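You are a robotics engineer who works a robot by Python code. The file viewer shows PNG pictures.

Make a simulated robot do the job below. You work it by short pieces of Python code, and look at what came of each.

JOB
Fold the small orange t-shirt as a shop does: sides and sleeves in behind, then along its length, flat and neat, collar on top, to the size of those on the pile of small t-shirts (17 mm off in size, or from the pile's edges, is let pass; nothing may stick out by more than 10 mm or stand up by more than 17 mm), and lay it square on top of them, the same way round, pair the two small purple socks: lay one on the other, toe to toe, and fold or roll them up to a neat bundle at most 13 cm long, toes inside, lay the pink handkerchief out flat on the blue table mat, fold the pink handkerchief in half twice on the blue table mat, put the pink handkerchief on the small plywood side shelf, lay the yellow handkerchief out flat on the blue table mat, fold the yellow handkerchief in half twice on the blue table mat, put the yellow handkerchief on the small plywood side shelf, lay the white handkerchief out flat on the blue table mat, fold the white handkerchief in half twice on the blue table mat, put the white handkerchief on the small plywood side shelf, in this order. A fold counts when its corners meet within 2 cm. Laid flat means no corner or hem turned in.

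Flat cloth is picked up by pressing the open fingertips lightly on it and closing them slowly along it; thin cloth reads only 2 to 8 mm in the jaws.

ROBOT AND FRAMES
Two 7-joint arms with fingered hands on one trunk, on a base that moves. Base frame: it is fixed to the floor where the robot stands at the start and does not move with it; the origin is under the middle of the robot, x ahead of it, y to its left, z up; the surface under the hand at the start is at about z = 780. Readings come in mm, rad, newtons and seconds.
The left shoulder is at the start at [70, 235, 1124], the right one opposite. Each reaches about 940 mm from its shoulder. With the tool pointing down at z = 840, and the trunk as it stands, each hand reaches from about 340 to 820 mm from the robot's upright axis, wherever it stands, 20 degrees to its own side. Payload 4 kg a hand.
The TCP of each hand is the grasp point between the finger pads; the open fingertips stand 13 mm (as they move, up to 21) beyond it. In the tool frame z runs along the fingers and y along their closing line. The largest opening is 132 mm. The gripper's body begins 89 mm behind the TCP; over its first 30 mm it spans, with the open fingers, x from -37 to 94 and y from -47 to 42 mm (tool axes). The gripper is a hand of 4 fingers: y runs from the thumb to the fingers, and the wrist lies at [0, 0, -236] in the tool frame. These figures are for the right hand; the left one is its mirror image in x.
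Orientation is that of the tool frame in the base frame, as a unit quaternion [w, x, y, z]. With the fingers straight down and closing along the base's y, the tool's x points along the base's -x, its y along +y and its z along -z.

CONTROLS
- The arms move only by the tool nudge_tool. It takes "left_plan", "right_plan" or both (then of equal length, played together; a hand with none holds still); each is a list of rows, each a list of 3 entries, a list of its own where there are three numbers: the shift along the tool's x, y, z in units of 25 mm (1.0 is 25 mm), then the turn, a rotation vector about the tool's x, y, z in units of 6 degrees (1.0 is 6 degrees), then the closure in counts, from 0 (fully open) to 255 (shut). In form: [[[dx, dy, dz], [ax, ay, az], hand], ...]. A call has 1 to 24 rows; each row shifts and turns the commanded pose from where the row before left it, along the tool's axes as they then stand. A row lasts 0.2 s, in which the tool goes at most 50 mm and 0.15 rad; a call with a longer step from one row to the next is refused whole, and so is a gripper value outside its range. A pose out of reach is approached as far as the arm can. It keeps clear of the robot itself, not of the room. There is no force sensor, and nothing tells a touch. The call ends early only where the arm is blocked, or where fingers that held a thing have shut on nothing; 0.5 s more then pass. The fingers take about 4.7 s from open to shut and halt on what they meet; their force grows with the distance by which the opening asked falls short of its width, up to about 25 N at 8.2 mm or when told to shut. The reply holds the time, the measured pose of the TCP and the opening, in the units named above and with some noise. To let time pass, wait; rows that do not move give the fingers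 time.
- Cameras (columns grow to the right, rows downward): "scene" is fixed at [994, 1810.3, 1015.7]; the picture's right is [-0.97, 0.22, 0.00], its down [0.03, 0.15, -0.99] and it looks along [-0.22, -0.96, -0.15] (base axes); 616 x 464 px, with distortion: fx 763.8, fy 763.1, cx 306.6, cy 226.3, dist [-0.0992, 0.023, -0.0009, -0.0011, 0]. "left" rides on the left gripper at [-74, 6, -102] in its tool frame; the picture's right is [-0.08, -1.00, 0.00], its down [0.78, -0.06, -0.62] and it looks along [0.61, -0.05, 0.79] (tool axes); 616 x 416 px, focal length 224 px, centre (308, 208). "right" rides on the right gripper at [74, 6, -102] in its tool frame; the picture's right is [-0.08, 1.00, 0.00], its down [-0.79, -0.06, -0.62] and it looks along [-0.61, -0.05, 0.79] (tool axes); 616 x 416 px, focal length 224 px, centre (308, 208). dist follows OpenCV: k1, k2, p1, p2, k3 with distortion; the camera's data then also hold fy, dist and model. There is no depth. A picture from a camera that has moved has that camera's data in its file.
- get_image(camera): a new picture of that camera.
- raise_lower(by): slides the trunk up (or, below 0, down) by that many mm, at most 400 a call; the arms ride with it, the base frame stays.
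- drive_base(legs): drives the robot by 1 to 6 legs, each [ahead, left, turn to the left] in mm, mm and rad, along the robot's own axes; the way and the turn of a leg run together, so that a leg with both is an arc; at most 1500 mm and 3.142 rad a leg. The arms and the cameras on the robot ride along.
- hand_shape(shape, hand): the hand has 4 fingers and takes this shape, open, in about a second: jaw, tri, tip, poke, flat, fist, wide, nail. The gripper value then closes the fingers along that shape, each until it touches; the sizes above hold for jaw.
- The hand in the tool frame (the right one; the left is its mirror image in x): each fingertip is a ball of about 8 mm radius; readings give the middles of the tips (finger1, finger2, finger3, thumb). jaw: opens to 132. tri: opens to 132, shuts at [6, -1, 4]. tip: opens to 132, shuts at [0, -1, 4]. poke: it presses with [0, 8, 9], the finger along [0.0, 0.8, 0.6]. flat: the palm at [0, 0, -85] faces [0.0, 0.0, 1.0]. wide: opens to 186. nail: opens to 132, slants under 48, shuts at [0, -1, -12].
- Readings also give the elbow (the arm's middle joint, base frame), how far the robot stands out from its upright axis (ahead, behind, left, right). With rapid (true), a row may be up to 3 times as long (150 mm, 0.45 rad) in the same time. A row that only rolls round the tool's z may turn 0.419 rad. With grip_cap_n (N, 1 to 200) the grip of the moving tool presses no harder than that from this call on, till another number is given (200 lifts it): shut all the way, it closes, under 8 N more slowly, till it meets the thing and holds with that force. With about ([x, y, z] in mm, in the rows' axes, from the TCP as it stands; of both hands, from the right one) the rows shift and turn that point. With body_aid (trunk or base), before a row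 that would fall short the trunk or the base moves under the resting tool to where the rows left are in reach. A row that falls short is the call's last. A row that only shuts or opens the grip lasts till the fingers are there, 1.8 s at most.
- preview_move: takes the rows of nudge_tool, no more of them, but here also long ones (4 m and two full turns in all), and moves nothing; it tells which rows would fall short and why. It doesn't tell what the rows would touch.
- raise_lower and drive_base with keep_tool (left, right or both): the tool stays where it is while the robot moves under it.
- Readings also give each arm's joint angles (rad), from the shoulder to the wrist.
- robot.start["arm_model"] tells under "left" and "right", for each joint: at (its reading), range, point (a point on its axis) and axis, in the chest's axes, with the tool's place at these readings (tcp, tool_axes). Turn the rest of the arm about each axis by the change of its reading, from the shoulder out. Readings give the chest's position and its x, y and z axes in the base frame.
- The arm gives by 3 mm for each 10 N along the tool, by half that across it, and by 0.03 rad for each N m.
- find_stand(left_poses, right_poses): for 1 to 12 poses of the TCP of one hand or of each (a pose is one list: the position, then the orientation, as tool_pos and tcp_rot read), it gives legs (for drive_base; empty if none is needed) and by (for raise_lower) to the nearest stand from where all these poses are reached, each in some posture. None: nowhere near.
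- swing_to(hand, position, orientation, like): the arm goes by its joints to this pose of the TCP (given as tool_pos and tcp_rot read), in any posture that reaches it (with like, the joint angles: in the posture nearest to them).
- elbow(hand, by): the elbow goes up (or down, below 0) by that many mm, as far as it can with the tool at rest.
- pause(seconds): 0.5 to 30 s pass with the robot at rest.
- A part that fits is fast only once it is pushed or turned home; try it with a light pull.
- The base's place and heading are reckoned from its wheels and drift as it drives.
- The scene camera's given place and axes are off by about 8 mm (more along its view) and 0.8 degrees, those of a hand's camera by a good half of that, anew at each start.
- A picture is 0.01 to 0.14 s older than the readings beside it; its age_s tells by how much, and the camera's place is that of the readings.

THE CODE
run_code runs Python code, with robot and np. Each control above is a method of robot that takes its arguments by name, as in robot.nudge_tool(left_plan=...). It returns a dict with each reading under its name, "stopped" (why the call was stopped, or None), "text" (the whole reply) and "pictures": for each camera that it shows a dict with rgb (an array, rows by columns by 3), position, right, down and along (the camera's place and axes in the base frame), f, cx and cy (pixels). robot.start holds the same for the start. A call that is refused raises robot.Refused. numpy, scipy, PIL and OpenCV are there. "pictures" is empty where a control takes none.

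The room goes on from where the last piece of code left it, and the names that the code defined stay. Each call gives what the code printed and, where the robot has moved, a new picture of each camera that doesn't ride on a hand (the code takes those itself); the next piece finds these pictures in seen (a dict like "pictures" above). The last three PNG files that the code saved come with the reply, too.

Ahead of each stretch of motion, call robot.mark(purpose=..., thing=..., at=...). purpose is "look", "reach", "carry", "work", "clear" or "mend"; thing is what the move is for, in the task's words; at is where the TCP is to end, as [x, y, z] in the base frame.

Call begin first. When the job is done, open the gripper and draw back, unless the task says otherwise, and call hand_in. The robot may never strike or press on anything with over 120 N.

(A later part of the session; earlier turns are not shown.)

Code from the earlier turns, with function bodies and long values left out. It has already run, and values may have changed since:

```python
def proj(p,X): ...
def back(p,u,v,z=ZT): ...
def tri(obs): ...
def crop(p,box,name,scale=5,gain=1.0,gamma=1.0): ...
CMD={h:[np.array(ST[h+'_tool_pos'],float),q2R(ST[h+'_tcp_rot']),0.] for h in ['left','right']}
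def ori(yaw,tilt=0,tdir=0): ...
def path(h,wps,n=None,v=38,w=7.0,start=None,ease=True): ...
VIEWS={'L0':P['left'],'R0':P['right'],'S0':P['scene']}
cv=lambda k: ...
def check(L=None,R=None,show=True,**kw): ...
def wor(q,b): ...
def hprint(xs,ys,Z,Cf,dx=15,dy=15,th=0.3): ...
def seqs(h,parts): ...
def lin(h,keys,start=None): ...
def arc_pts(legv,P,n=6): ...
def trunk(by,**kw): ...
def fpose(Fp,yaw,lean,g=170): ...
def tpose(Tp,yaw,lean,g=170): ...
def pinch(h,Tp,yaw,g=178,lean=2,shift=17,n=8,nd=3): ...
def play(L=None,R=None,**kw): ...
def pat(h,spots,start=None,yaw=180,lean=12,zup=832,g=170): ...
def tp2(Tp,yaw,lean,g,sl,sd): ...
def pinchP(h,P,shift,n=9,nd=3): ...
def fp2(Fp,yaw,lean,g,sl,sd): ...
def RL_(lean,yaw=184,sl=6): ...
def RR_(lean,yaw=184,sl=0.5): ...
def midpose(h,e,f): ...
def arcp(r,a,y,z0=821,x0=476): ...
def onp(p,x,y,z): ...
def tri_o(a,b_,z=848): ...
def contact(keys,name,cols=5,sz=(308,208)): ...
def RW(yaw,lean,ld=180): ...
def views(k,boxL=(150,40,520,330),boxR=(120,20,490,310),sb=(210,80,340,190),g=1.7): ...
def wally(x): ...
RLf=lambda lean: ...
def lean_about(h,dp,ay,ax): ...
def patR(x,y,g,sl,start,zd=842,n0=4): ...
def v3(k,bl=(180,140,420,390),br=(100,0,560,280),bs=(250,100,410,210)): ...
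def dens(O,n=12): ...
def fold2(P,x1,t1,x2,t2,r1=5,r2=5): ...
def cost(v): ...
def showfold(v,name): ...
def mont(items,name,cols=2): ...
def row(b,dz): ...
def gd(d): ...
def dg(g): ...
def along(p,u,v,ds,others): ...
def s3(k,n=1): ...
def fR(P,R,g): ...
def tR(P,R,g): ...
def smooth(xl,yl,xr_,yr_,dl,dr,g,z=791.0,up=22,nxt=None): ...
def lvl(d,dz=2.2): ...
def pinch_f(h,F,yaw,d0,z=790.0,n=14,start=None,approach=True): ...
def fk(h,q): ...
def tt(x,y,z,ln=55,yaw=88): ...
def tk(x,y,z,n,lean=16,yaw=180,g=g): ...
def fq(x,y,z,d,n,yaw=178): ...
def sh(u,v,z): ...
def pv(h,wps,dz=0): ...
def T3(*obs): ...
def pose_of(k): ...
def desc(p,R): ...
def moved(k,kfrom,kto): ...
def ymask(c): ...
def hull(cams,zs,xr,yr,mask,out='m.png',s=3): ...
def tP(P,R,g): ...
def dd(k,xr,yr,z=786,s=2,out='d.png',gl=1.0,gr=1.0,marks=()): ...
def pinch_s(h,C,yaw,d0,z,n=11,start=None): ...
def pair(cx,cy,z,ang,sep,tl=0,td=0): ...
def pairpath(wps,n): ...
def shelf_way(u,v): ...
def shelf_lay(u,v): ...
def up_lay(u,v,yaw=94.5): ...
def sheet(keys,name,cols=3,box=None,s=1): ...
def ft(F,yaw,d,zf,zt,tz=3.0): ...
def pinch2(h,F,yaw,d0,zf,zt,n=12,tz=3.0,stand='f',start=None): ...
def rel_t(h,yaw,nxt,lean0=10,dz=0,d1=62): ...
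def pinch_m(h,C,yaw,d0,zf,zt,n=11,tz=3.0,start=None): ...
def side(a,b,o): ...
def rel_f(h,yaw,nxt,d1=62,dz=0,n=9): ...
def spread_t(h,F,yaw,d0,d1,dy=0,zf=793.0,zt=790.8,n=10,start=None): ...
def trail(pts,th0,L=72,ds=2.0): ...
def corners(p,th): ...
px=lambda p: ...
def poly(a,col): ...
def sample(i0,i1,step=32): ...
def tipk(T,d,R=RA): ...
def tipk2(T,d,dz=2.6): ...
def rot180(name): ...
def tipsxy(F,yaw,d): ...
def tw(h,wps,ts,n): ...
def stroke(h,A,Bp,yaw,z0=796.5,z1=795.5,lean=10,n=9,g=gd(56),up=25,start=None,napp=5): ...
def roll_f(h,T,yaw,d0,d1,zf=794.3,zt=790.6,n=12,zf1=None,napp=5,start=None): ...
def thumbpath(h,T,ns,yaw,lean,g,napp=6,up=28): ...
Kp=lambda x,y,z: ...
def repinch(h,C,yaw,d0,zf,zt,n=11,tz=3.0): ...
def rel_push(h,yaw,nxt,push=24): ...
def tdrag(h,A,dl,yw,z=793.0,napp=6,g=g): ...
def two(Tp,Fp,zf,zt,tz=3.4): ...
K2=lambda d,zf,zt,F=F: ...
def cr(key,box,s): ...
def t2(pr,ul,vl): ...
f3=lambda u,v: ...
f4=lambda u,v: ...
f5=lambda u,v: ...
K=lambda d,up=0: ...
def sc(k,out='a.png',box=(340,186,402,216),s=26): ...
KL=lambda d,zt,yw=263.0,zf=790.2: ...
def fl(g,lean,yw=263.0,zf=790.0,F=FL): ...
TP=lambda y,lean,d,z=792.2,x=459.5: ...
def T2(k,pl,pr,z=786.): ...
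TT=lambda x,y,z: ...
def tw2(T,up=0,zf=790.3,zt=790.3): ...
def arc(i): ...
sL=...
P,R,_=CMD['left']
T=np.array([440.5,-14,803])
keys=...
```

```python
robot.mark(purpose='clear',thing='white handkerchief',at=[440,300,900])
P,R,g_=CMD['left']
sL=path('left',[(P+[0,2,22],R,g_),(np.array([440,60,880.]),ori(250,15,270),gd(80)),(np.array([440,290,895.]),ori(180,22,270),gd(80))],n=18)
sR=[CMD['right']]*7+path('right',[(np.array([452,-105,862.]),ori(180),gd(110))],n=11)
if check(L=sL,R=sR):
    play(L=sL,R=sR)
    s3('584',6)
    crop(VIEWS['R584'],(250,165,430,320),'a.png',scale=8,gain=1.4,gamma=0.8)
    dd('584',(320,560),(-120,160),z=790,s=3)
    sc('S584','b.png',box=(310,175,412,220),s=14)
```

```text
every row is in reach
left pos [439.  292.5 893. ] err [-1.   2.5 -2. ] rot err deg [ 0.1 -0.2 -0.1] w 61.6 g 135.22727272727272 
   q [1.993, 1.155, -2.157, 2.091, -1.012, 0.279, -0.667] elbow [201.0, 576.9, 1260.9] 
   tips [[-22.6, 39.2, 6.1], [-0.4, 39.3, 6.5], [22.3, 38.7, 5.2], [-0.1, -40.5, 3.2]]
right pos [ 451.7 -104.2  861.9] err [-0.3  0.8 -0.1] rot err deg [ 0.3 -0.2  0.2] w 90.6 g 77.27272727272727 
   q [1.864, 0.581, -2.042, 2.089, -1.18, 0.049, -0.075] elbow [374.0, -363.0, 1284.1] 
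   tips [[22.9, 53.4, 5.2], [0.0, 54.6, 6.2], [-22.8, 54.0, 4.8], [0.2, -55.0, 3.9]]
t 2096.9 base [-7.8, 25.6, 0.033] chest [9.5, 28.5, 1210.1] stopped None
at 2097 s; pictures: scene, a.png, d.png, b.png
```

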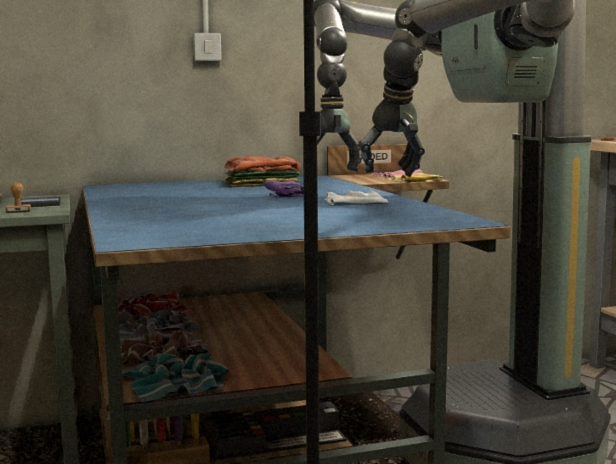

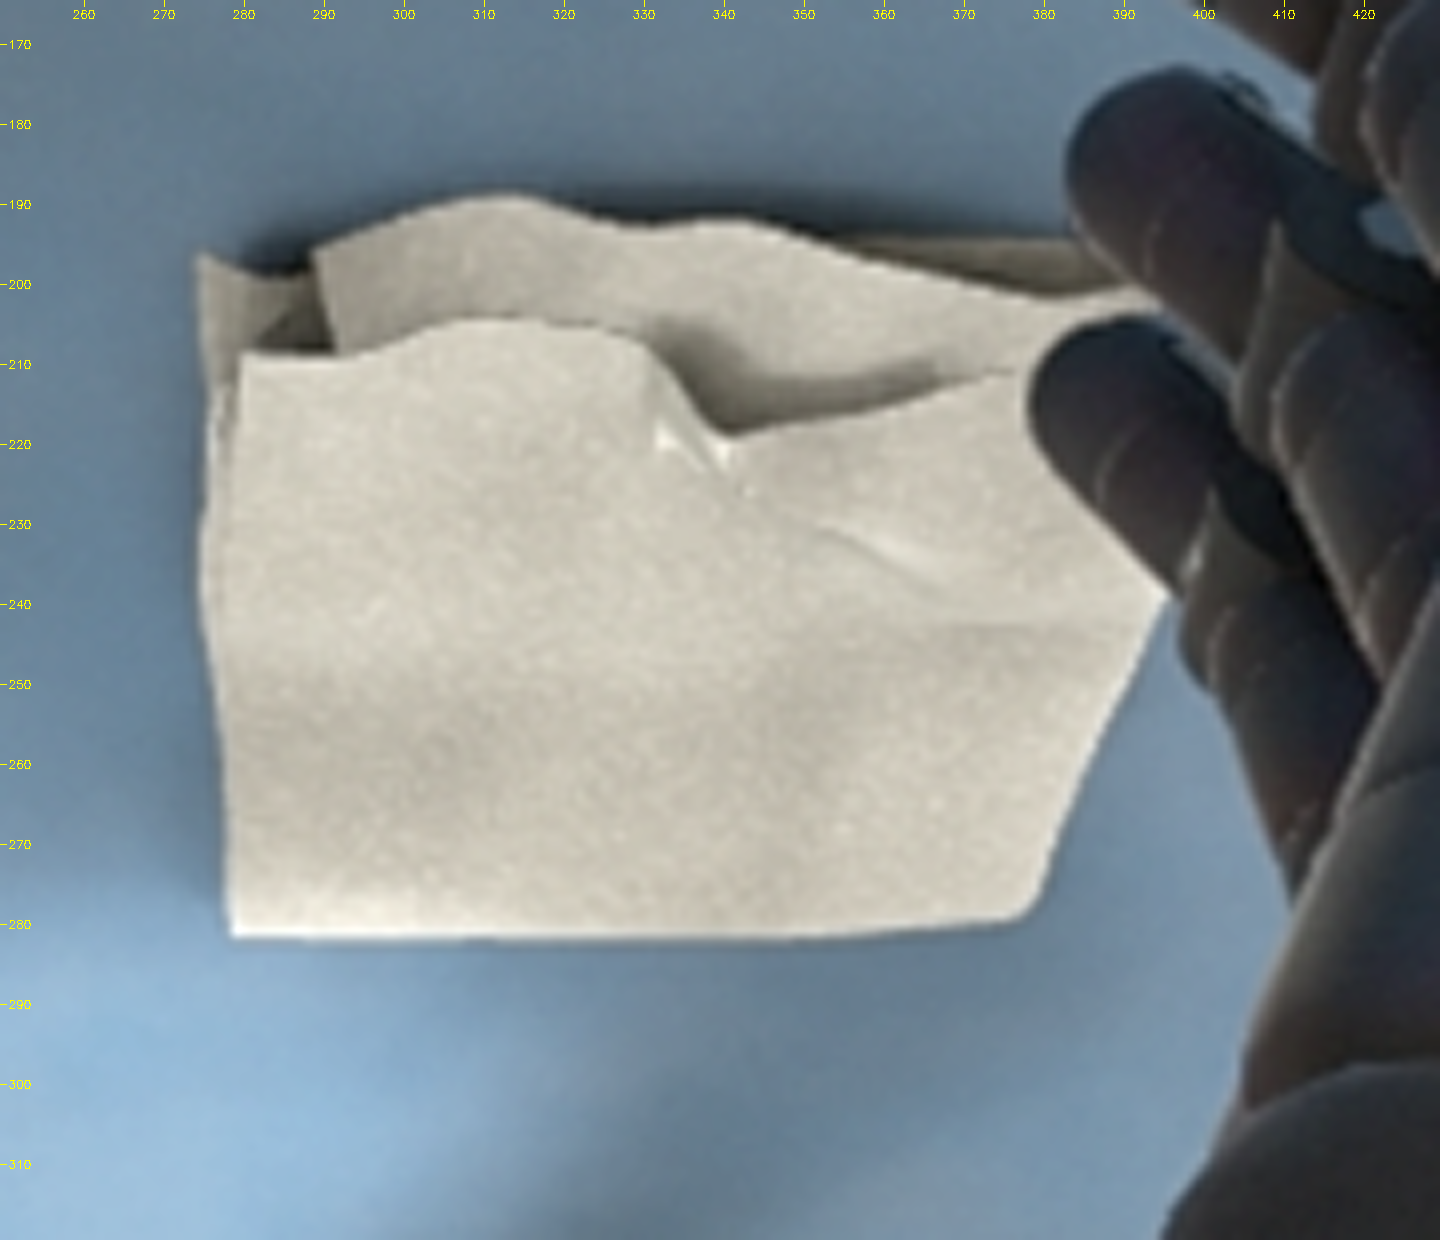

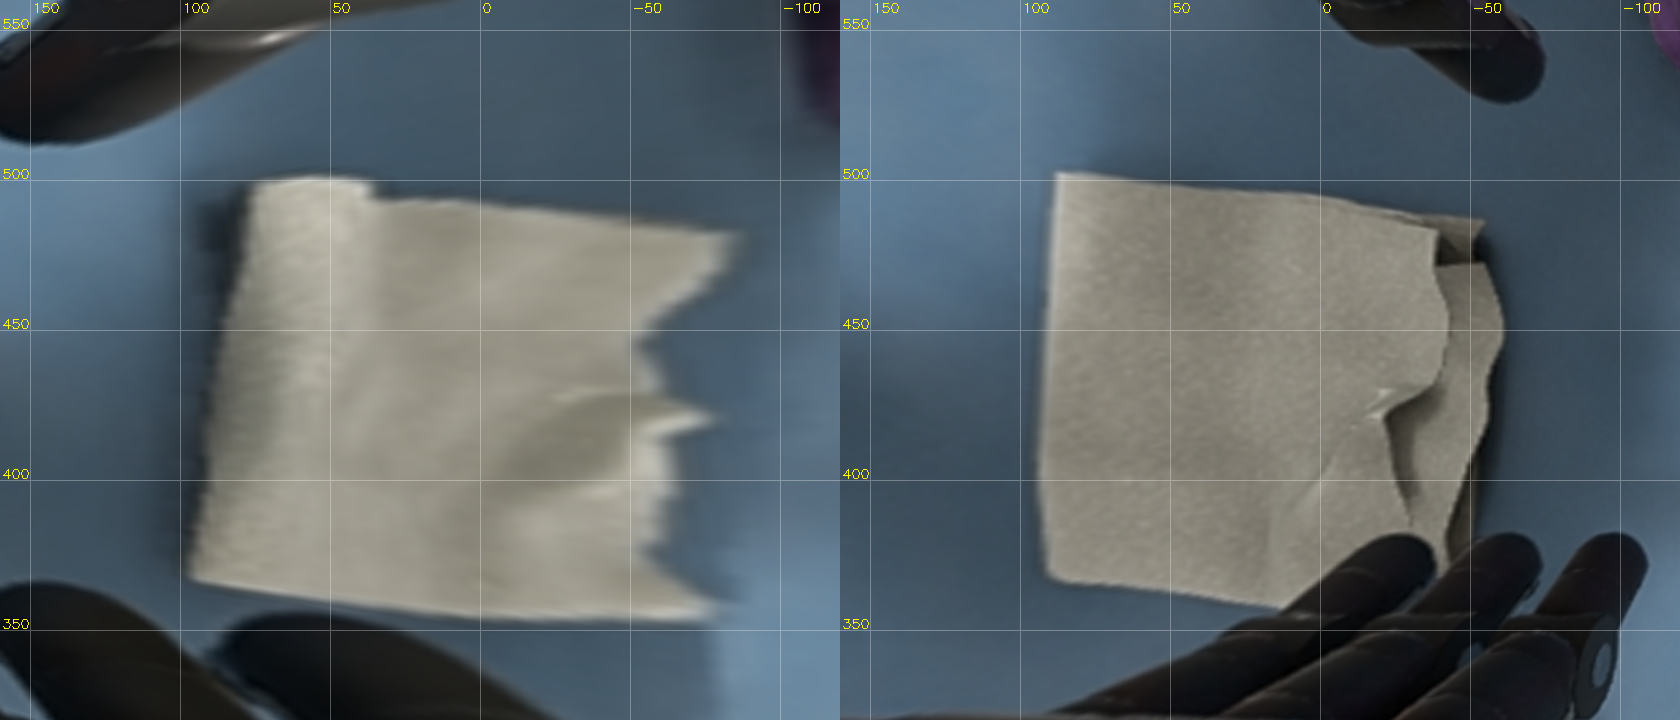

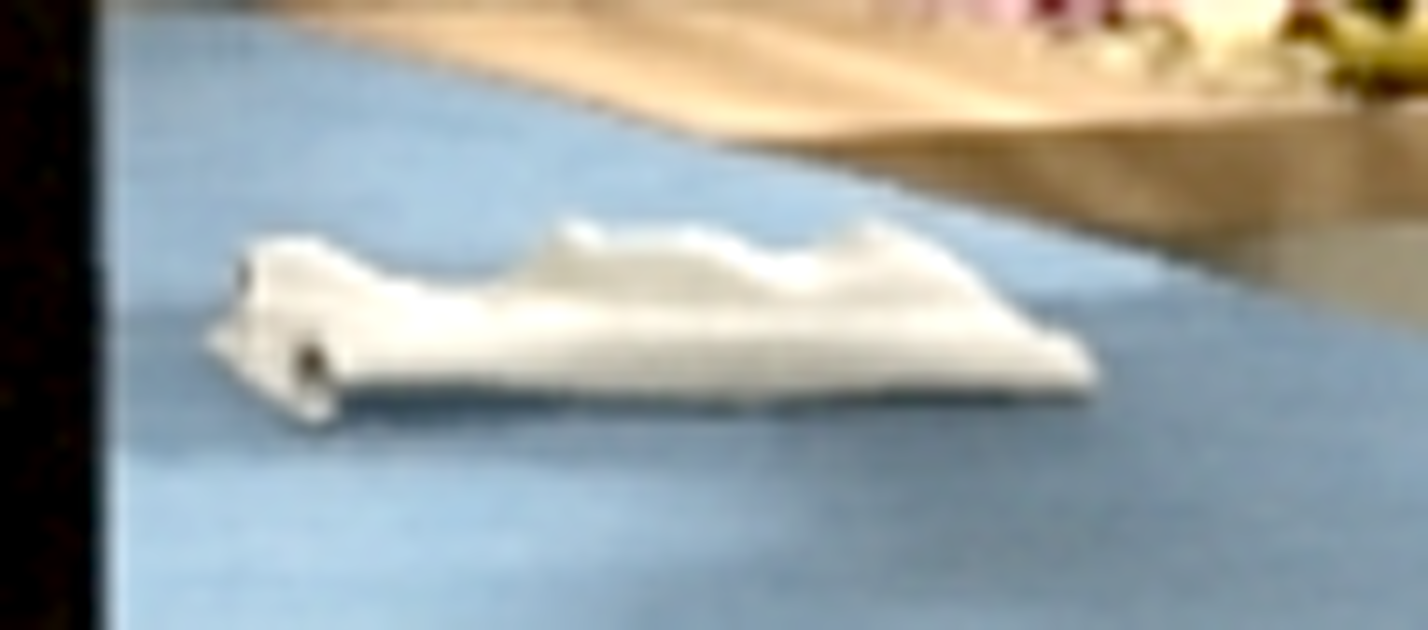

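```python
robot.mark(purpose='work',thing='white handkerchief',at=[470,-85,845])
a=tpose((492,-62,842),232,12,gd(100))
s=path('right',[a],n=8)
play(R=s)
s3('585',8)
R5=VIEWS['R585']; uv=proj(R5,np.array([478,-50,795.])); print(uv,R5['position'])
u,v=int(uv[0]),int(uv[1])
crop(R5,(u-60,v-50,u+60,v+50),'a.png',scale=12,gain=1.5,gamma=0.7)
crop(VIEWS['R584'],(262,182,322,232),'b.png',scale=20,gain=1.5,gamma=0.6)
```

```text
right pos [462.1 -99.8 857. ] err [0.1 0.7 0.7] rot err deg [ 0.1 -0.   0.1] w 80.5 g 96.5909090909091 
   q [1.906, 0.346, -2.149, 1.874, -1.218, 0.272, -1.002] elbow [397.0, -287.9, 1303.0] 
   tips [[22.7, 47.4, 4.2], [-0.3, 48.2, 5.4], [-22.4, 49.3, 4.7], [-0.1, -50.2, 3.6]]
t 2098.9 base [-7.8, 25.6, 0.033] chest [9.6, 28.9, 1210.3] stopped None
[232.4 185.3] [ 528.7 -133.2  957.5]
at 2099 s; pictures: scene, a.png, b.png
```

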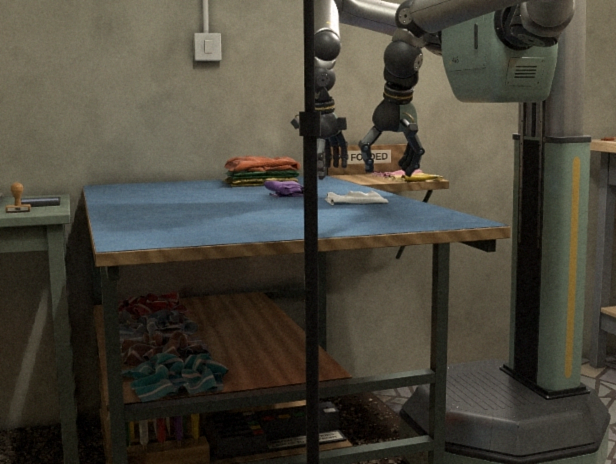

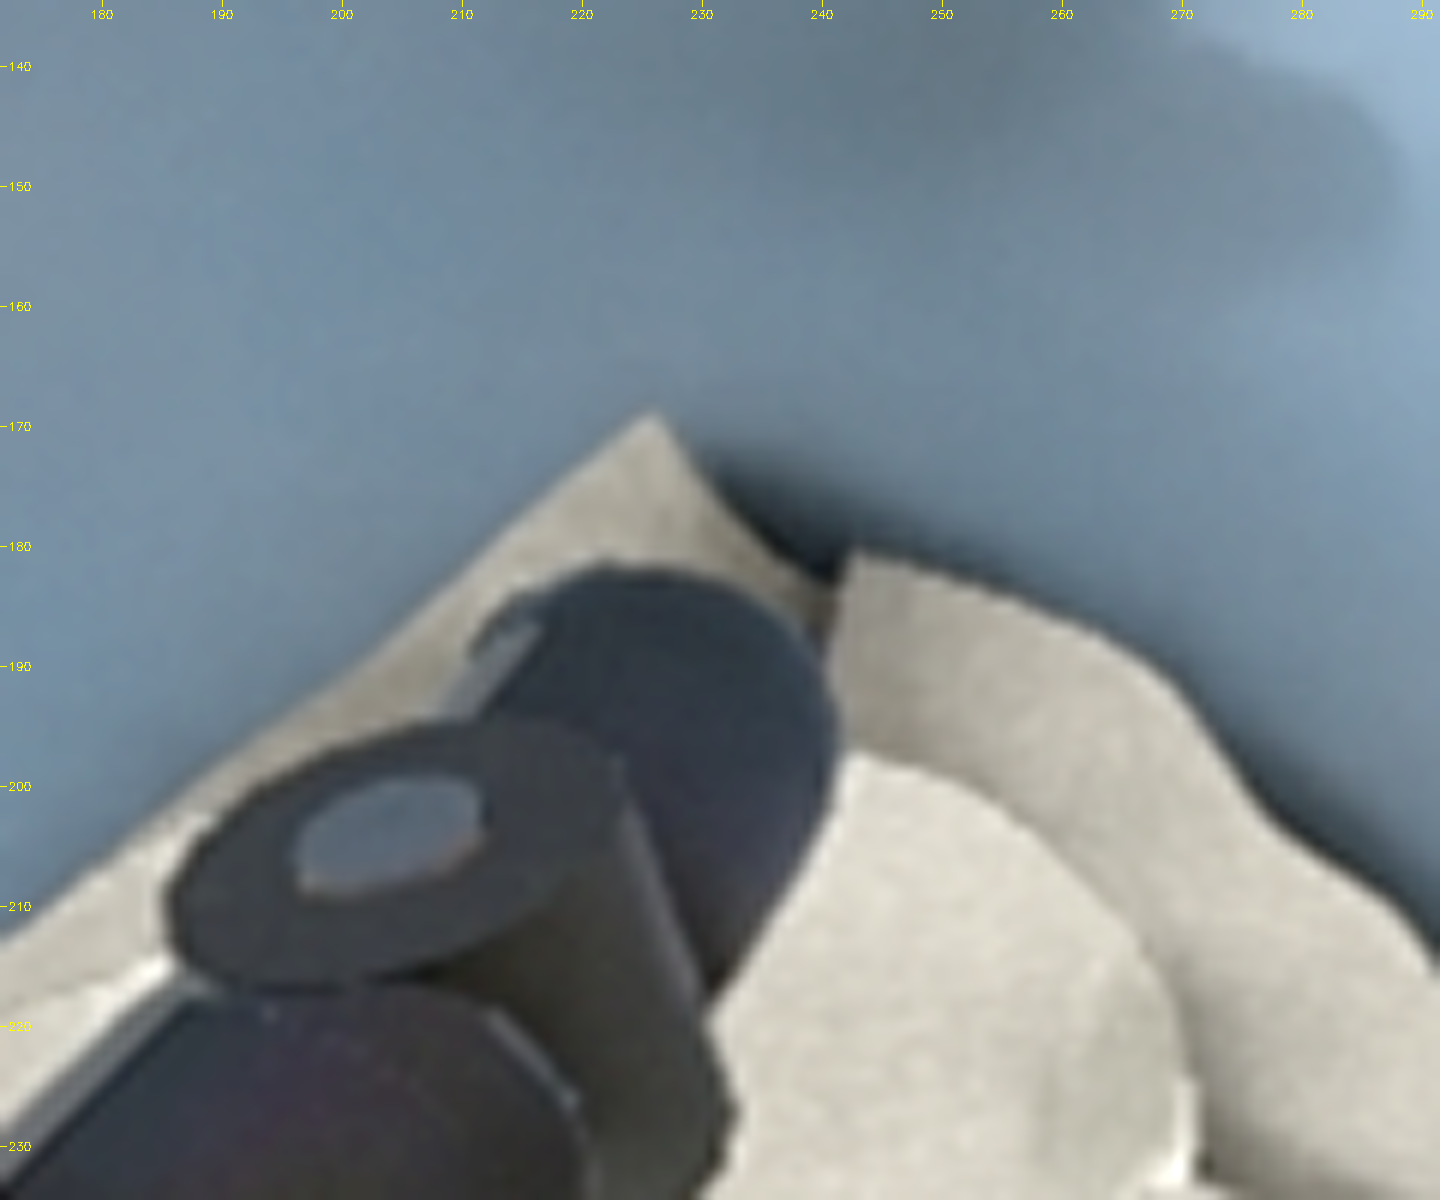

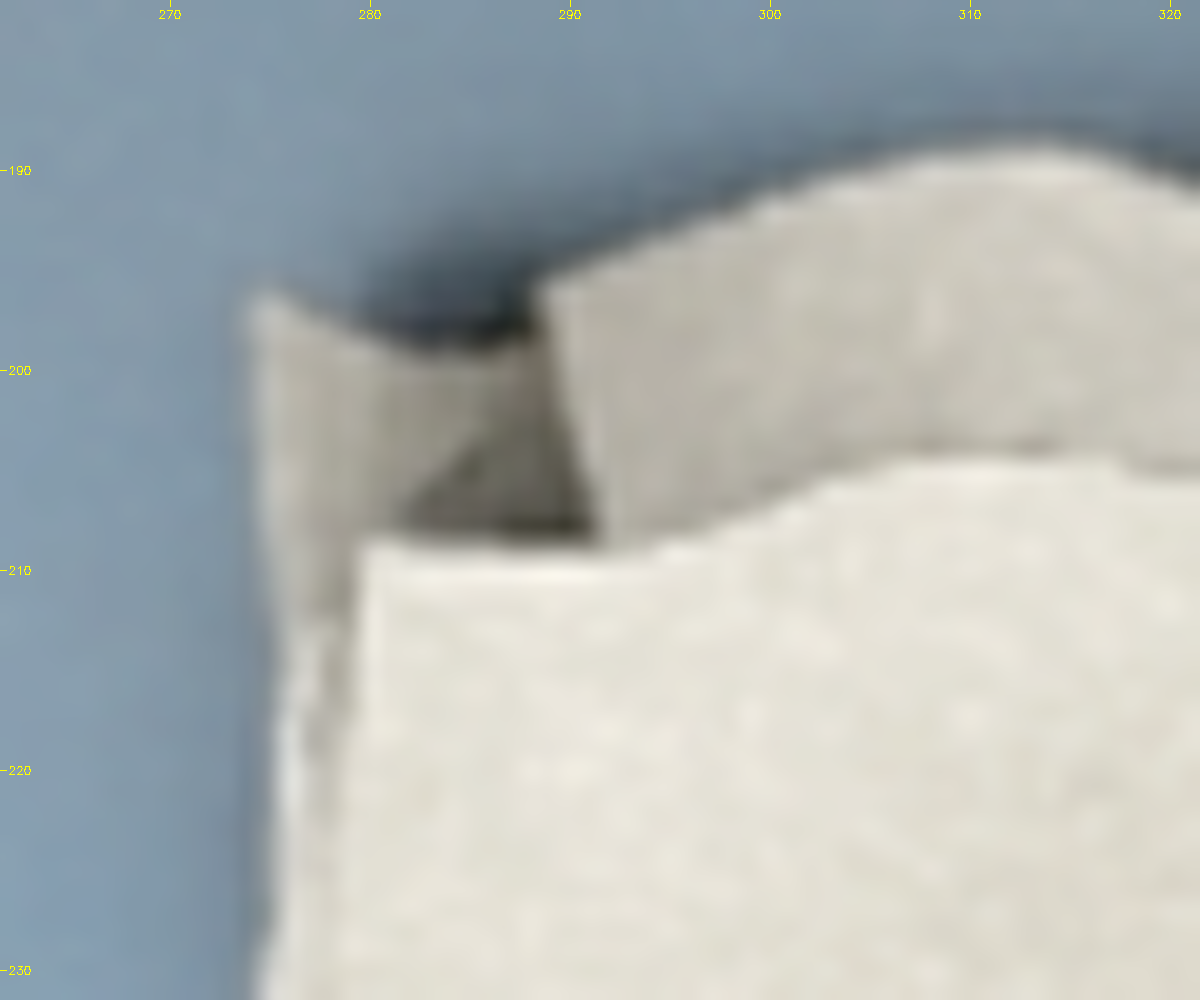

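```python
R4,R5,L3,L4=cv('R584'),cv('R585'),cv('L583'),cv('L584')
for nm,o in dict(A=[(R4,274.3,196),(R5,226,168.7)],C=[(R4,288.5,195.7),(R5,242.5,180.2)],B=[(R4,279.6,208.7),(L3,100+825/4-.5,975/4-.5)],B2=[(R4,279.6,208.7),(L4,*proj(L4,np.array([482,-86,790.])))]).items():
    X,r=tri(o); print(nm,X.round(1),r)
for z in (792,796,800): print('D',back(R4,277.7,212.5,z))
```

```text
A [487.4 -51.4 785.4] [array([0.3, 0.5]), array([ 0.1, -0.7])]
C [472.4 -53.8 789.8] [array([0.3, 0.7]), array([ 0.2, -0.8])]
B [480.6 -48.  800. ] [array([ 0.7, -0.9]), array([0.5, 1.5])]
B2 [479.8 -49.4 802.9] [array([ 1.1, -0.2]), array([0.5, 0.1])]
D [485.8 -35.9 792. ]
D [484.9 -39.1 796. ]
D [484.  -42.3 800. ]
at 2099 s; pictures: none, as the robot has not moved
```

```python
g2=gd(100); TT=lambda x,y,z,yw=232: tpose((x,y,z),yw,12,g2)
a=TT(453,-57,818)
s=path('right',[a],n=5)+lin('right',[TT(452,-56,802)+(2,),TT(452,-56,791.0)+(2,),TT(460,-49.5,791.0)+(5,),TT(460,-49.5,791.0)+(2,),TT(460,-51,815)+(2,)],start=a)
s+=path('right',[(np.array([492,-75,865.]),ori(240),gd(110))],n=6,start=s[-1])
play(R=s)
s3('586',8)
R5=VIEWS['R586']; uv=proj(R5,np.array([474,-48,795.])); print(uv,R5['position'])
u,v=int(uv[0]),int(uv[1])
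crop(R5,(u-60,v-50,u+60,v+50),'a.png',scale=12,gain=1.5,gamma=0.7)
dd('586',(320,560),(-120,160),z=790,s=3)
```

```text
right pos [492.  -74.6 865.2] err [0.  0.4 0.2] rot err deg [ 0.4 -0.1 -0.1] w 89.9 g 77.27272727272727 
   q [1.918, 0.443, -2.121, 1.925, -1.086, 0.148, -1.147] elbow [386.8, -320.1, 1304.7] 
   tips [[23.8, 54.2, 4.5], [0.2, 52.6, 5.6], [-23.0, 52.7, 5.9], [-0.6, -57.0, 3.2]]
t 2104.1 base [-7.8, 25.6, 0.033] chest [9.9, 28.8, 1211.3] stopped None
[294.4 179.8] [ 551.9 -117.4  966.7]
at 2104 s; pictures: scene, a.png, d.png
```

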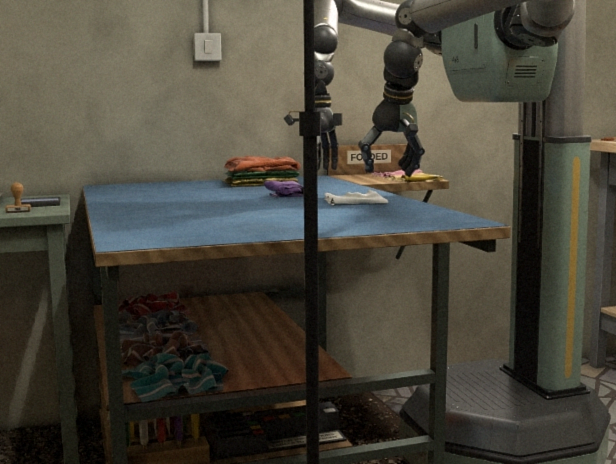

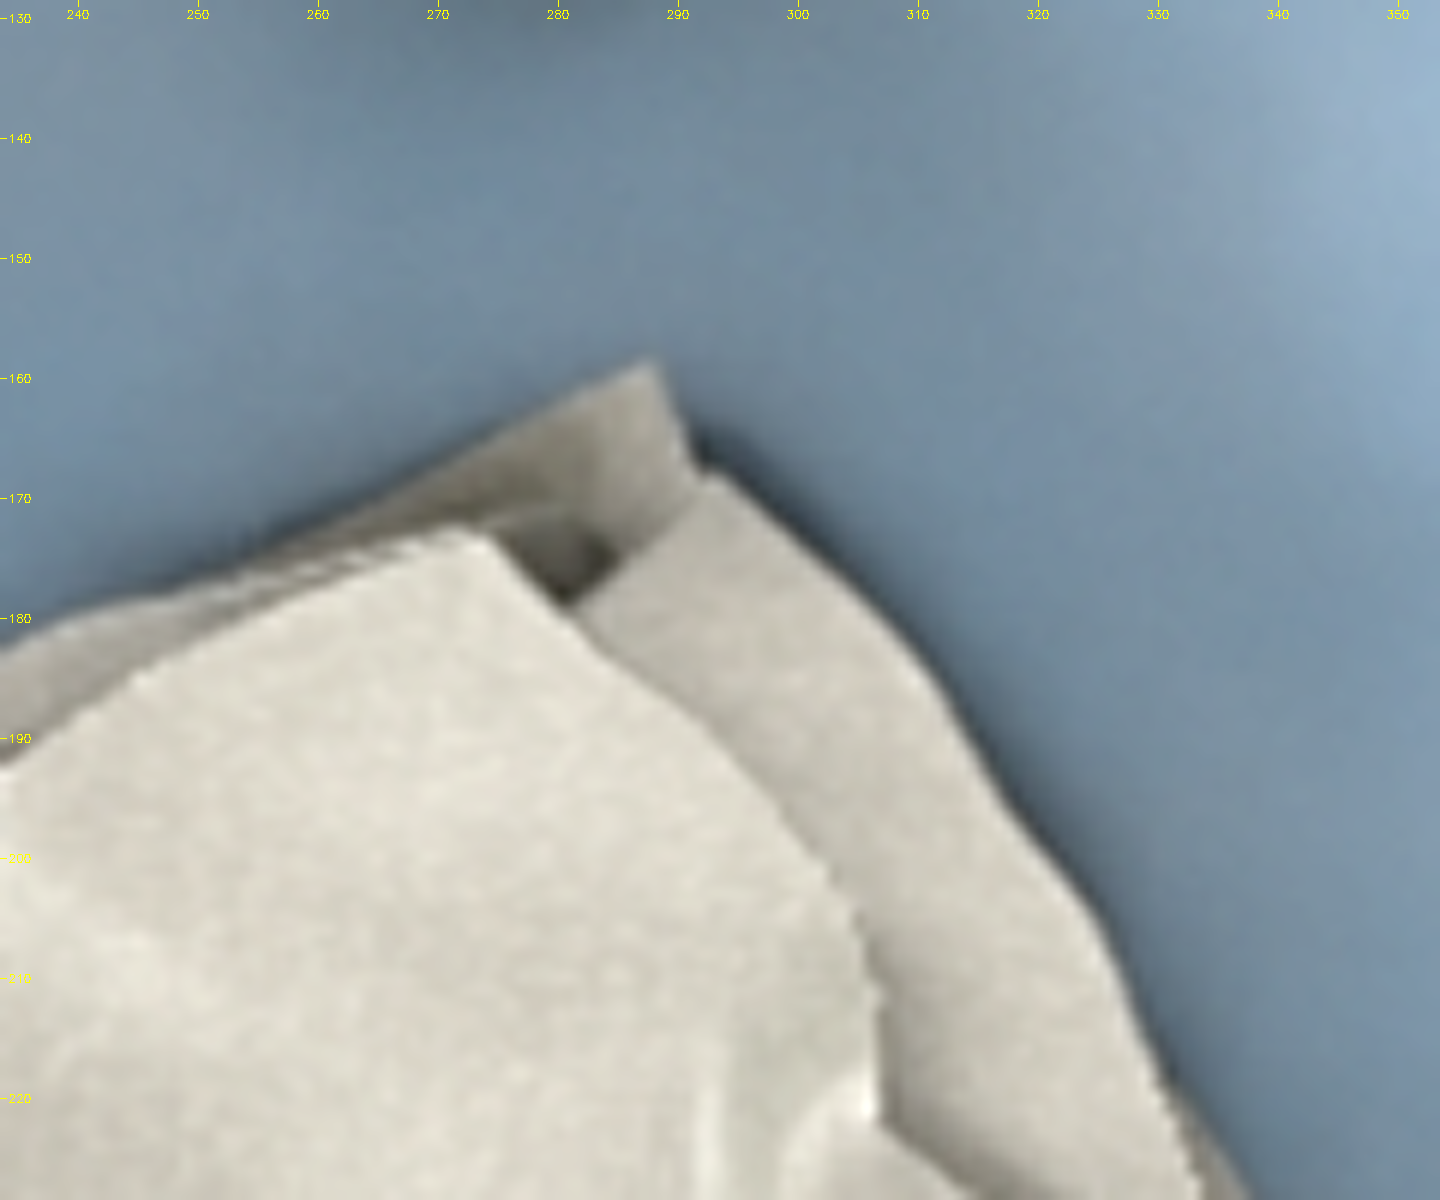

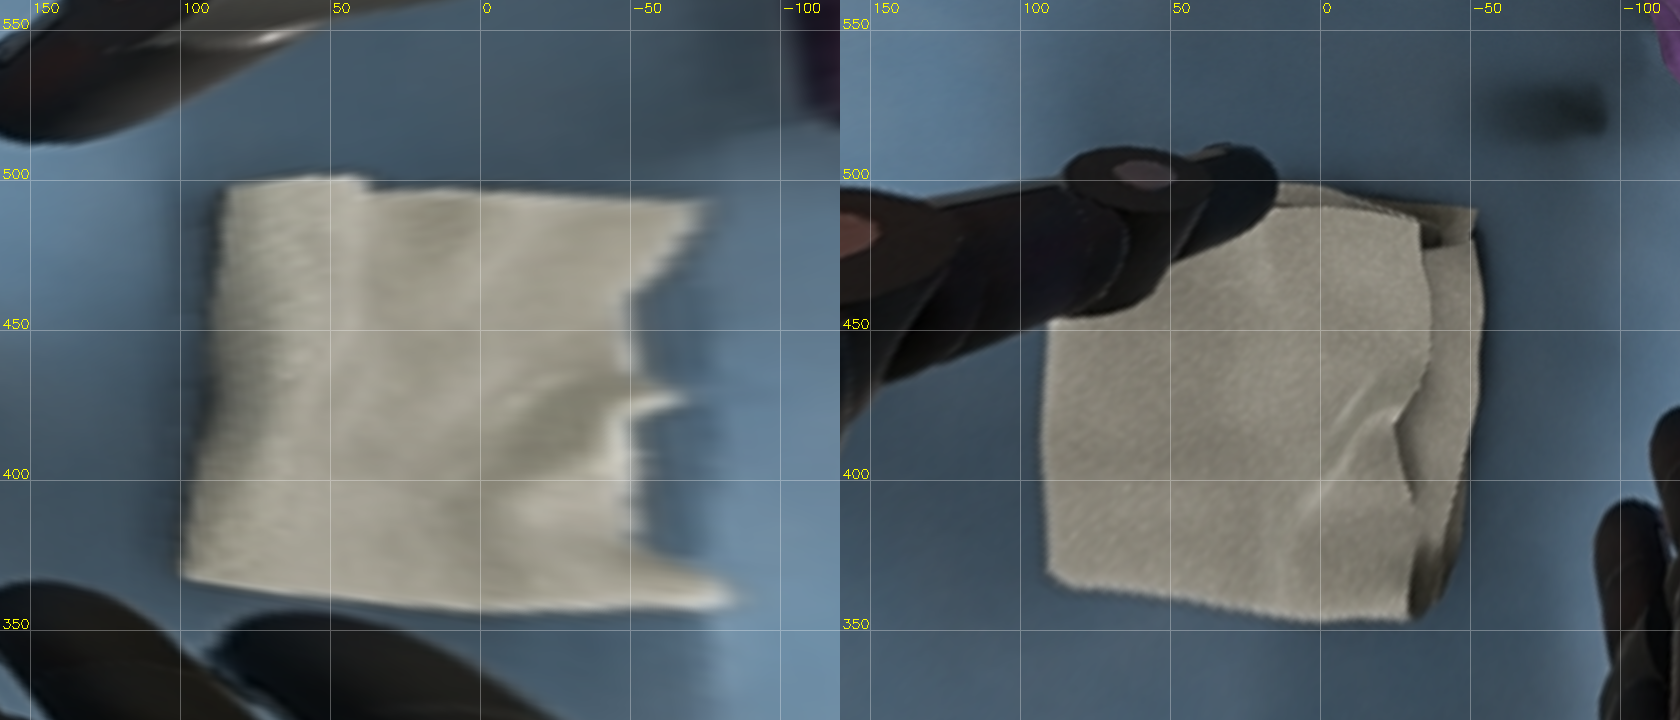

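```python
a=TT(481,-26,828,240)
s=path('right',[a],n=5)+lin('right',[TT(481,-27,810,240)+(2,),TT(483,-30,797,240)+(2,),TT(484,-32,789.8,240)+(2,),TT(483,-36,789.8,240)+(3,),TT(483,-36,789.8,240)+(4,),TT(483,-36,815,240)+(3,)],start=a)
s+=path('right',[(np.array([505,-50,860.]),ori(255),gd(110))],n=6,start=s[-1])
play(R=s)
s3('587',8)
R5=VIEWS['R587']; uv=proj(R5,np.array([480,-44,795.])); print(uv,R5['position'])
u,v=int(uv[0]),int(uv[1])
crop(R5,(u-60,v-40,u+60,v+50),'a.png',scale=12,gain=1.5,gamma=0.7)
dd('587',(320,560),(-120,160),z=790,s=3)
sc('S587','b.png',box=(310,175,412,220),s=14)
```

```text
right pos [505.7 -49.4 860.8] err [0.7 0.6 0.8] rot err deg [-0.  -0.   0.1] w 88.9 g 77.27272727272727 
   q [1.915, 0.346, -2.142, 1.838, -1.054, 0.187, -1.398] elbow [396.0, -288.2, 1307.9] 
   tips [[23.3, 53.0, 4.1], [-0.5, 54.3, 5.4], [-22.8, 54.1, 4.9], [0.3, -55.2, 4.6]]
t 2110.1 base [-7.8, 25.6, 0.033] chest [9.8, 28.8, 1211.7] stopped None
[311.2 178.5] [574.5 -74.  962.3]
at 2110 s; pictures: scene, a.png, d.png, b.png
```

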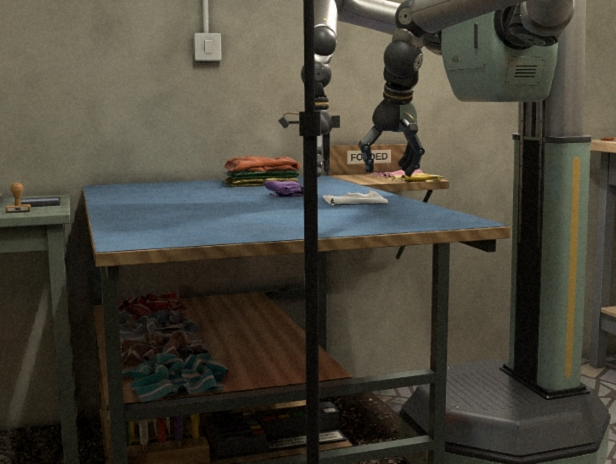

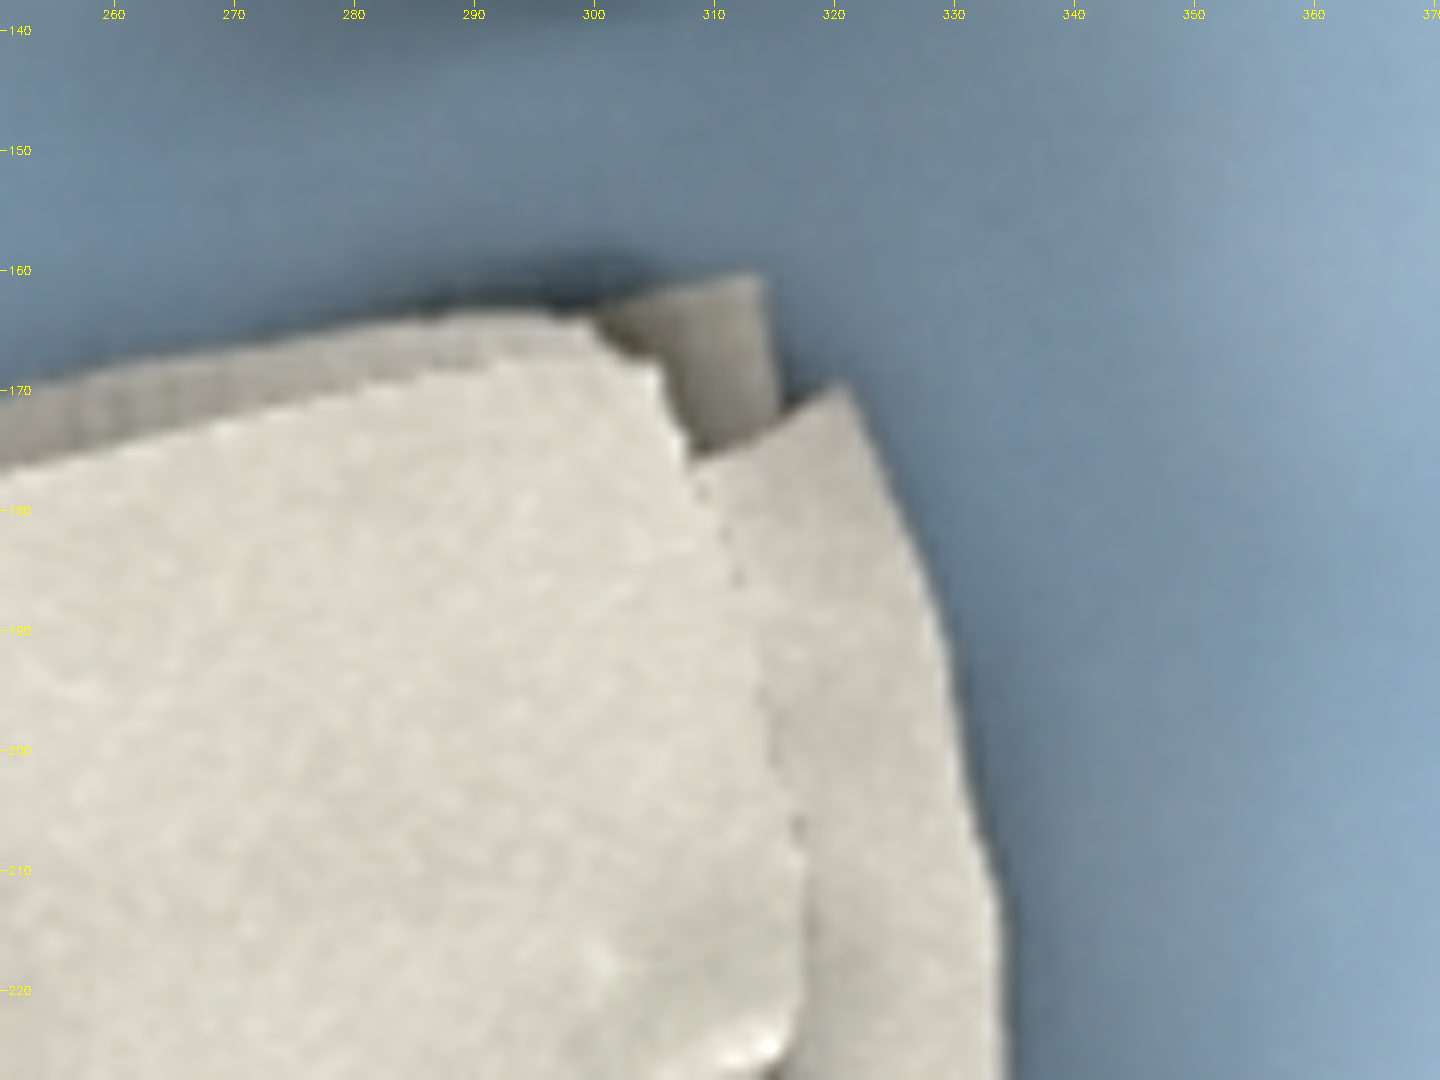

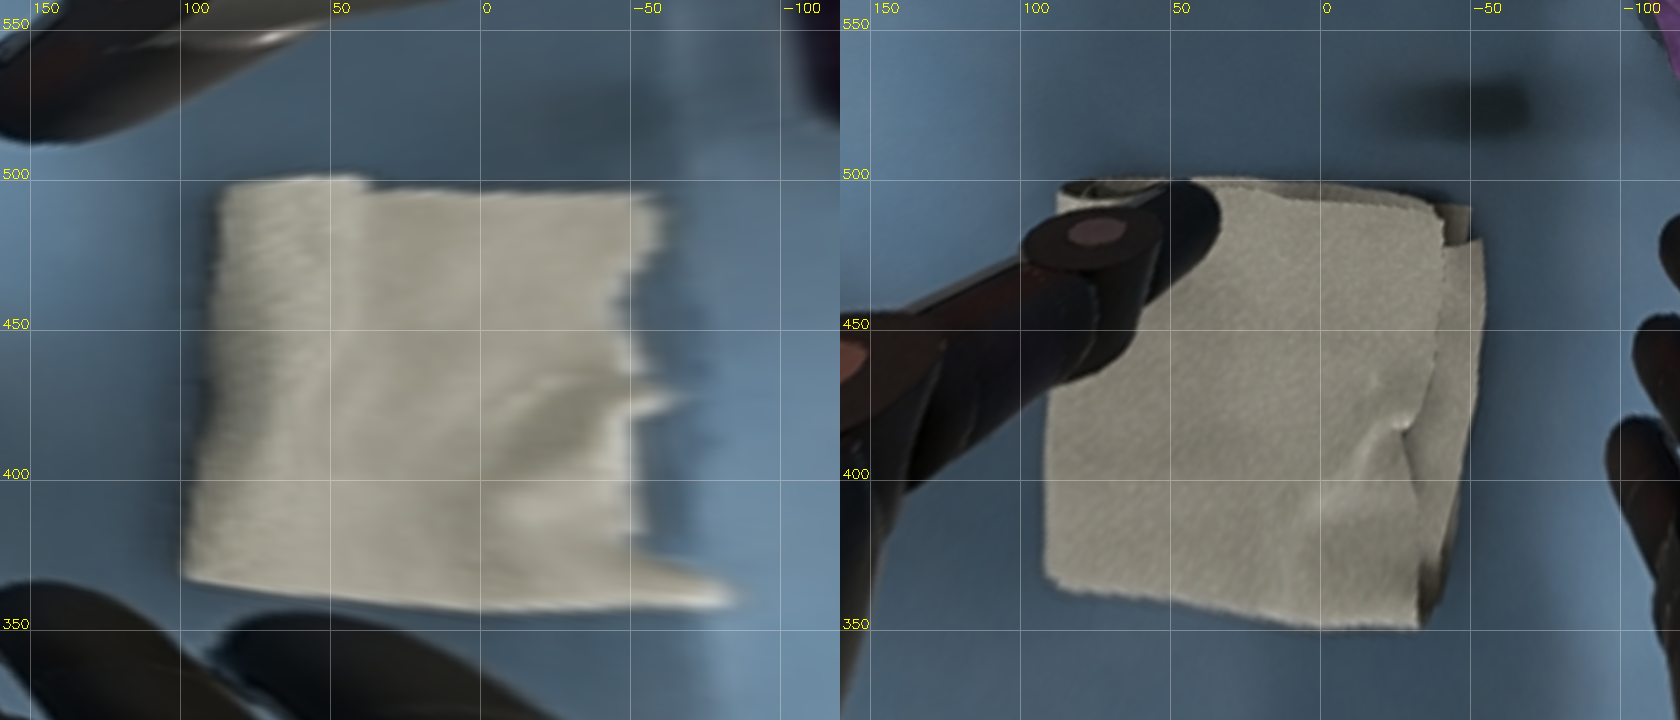

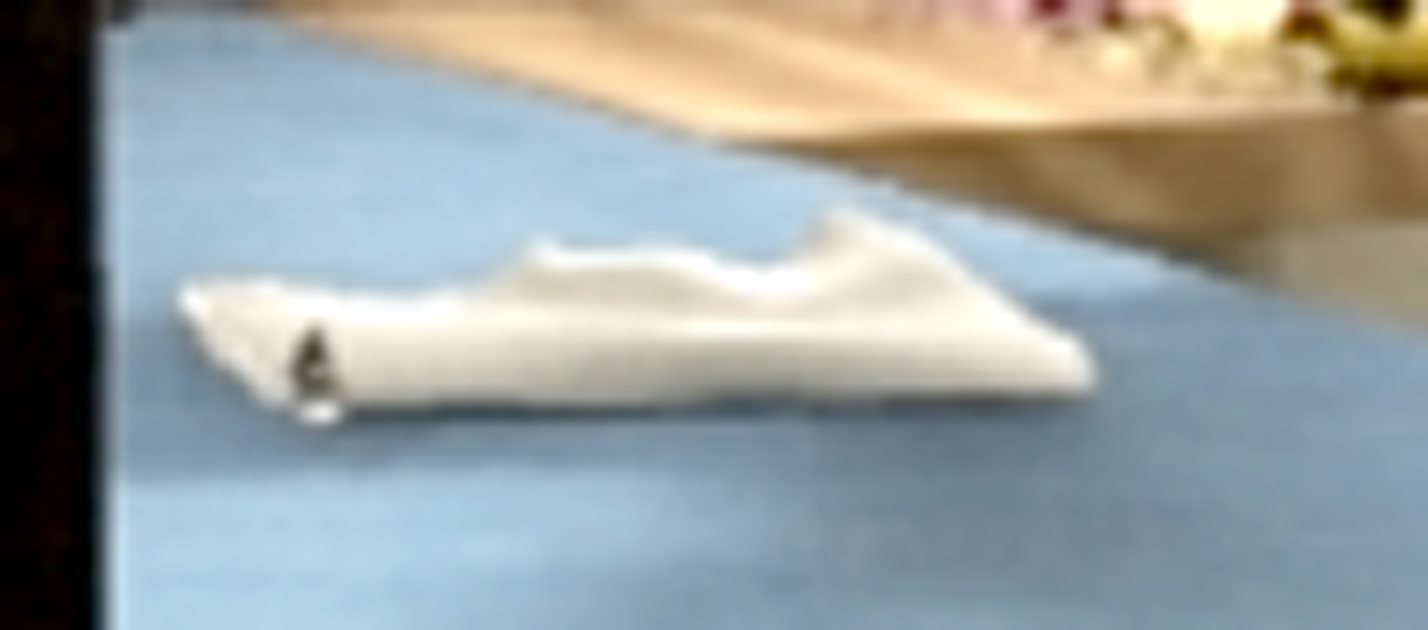

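```python
a=TT(467,-53,820,255)
s=path('right',[a],n=6)+lin('right',[TT(466,-52,802,255)+(2,),TT(466,-52,791.0,255)+(2,),TT(475,-47.5,791.0,255)+(5,),TT(475,-47.5,791.0,255)+(2,),TT(475,-49,815,255)+(2,)],start=a)
s+=path('right',[(np.array([508,-35,860.]),ori(262),gd(110))],n=6,start=s[-1])
play(R=s)
s3('588',8)
R5=VIEWS['R588']; uv=proj(R5,np.array([484,-44,795.])); print(uv,R5['position'])
u,v=int(uv[0]),int(uv[1])
crop(R5,(u-60,v-40,u+60,v+50),'a.png',scale=12,gain=1.5,gamma=0.7)
dd('588',(320,560),(-120,160),z=790,s=3)
sc('S588','b.png',box=(310,175,412,220),s=14)
```

```text
right pos [508.7 -34.3 860.9] err [0.7 0.7 0.9] rot err deg [ 0.1 -0.4 -0.1] w 87.8 g 77.27272727272727 
   q [1.929, 0.298, -2.157, 1.815, -1.026, 0.204, -1.489] elbow [398.2, -272.0, 1313.2] 
   tips [[23.6, 54.3, 4.9], [-0.1, 52.3, 4.4], [-22.8, 54.1, 4.9], [-0.3, -54.0, 3.0]]
t 2115.9 base [-7.8, 25.6, 0.033] chest [10.1, 28.9, 1211.0] stopped None
[325.3 174.9] [579.5 -50.6 962.8]
at 2116 s; pictures: scene, a.png, d.png, b.png
```

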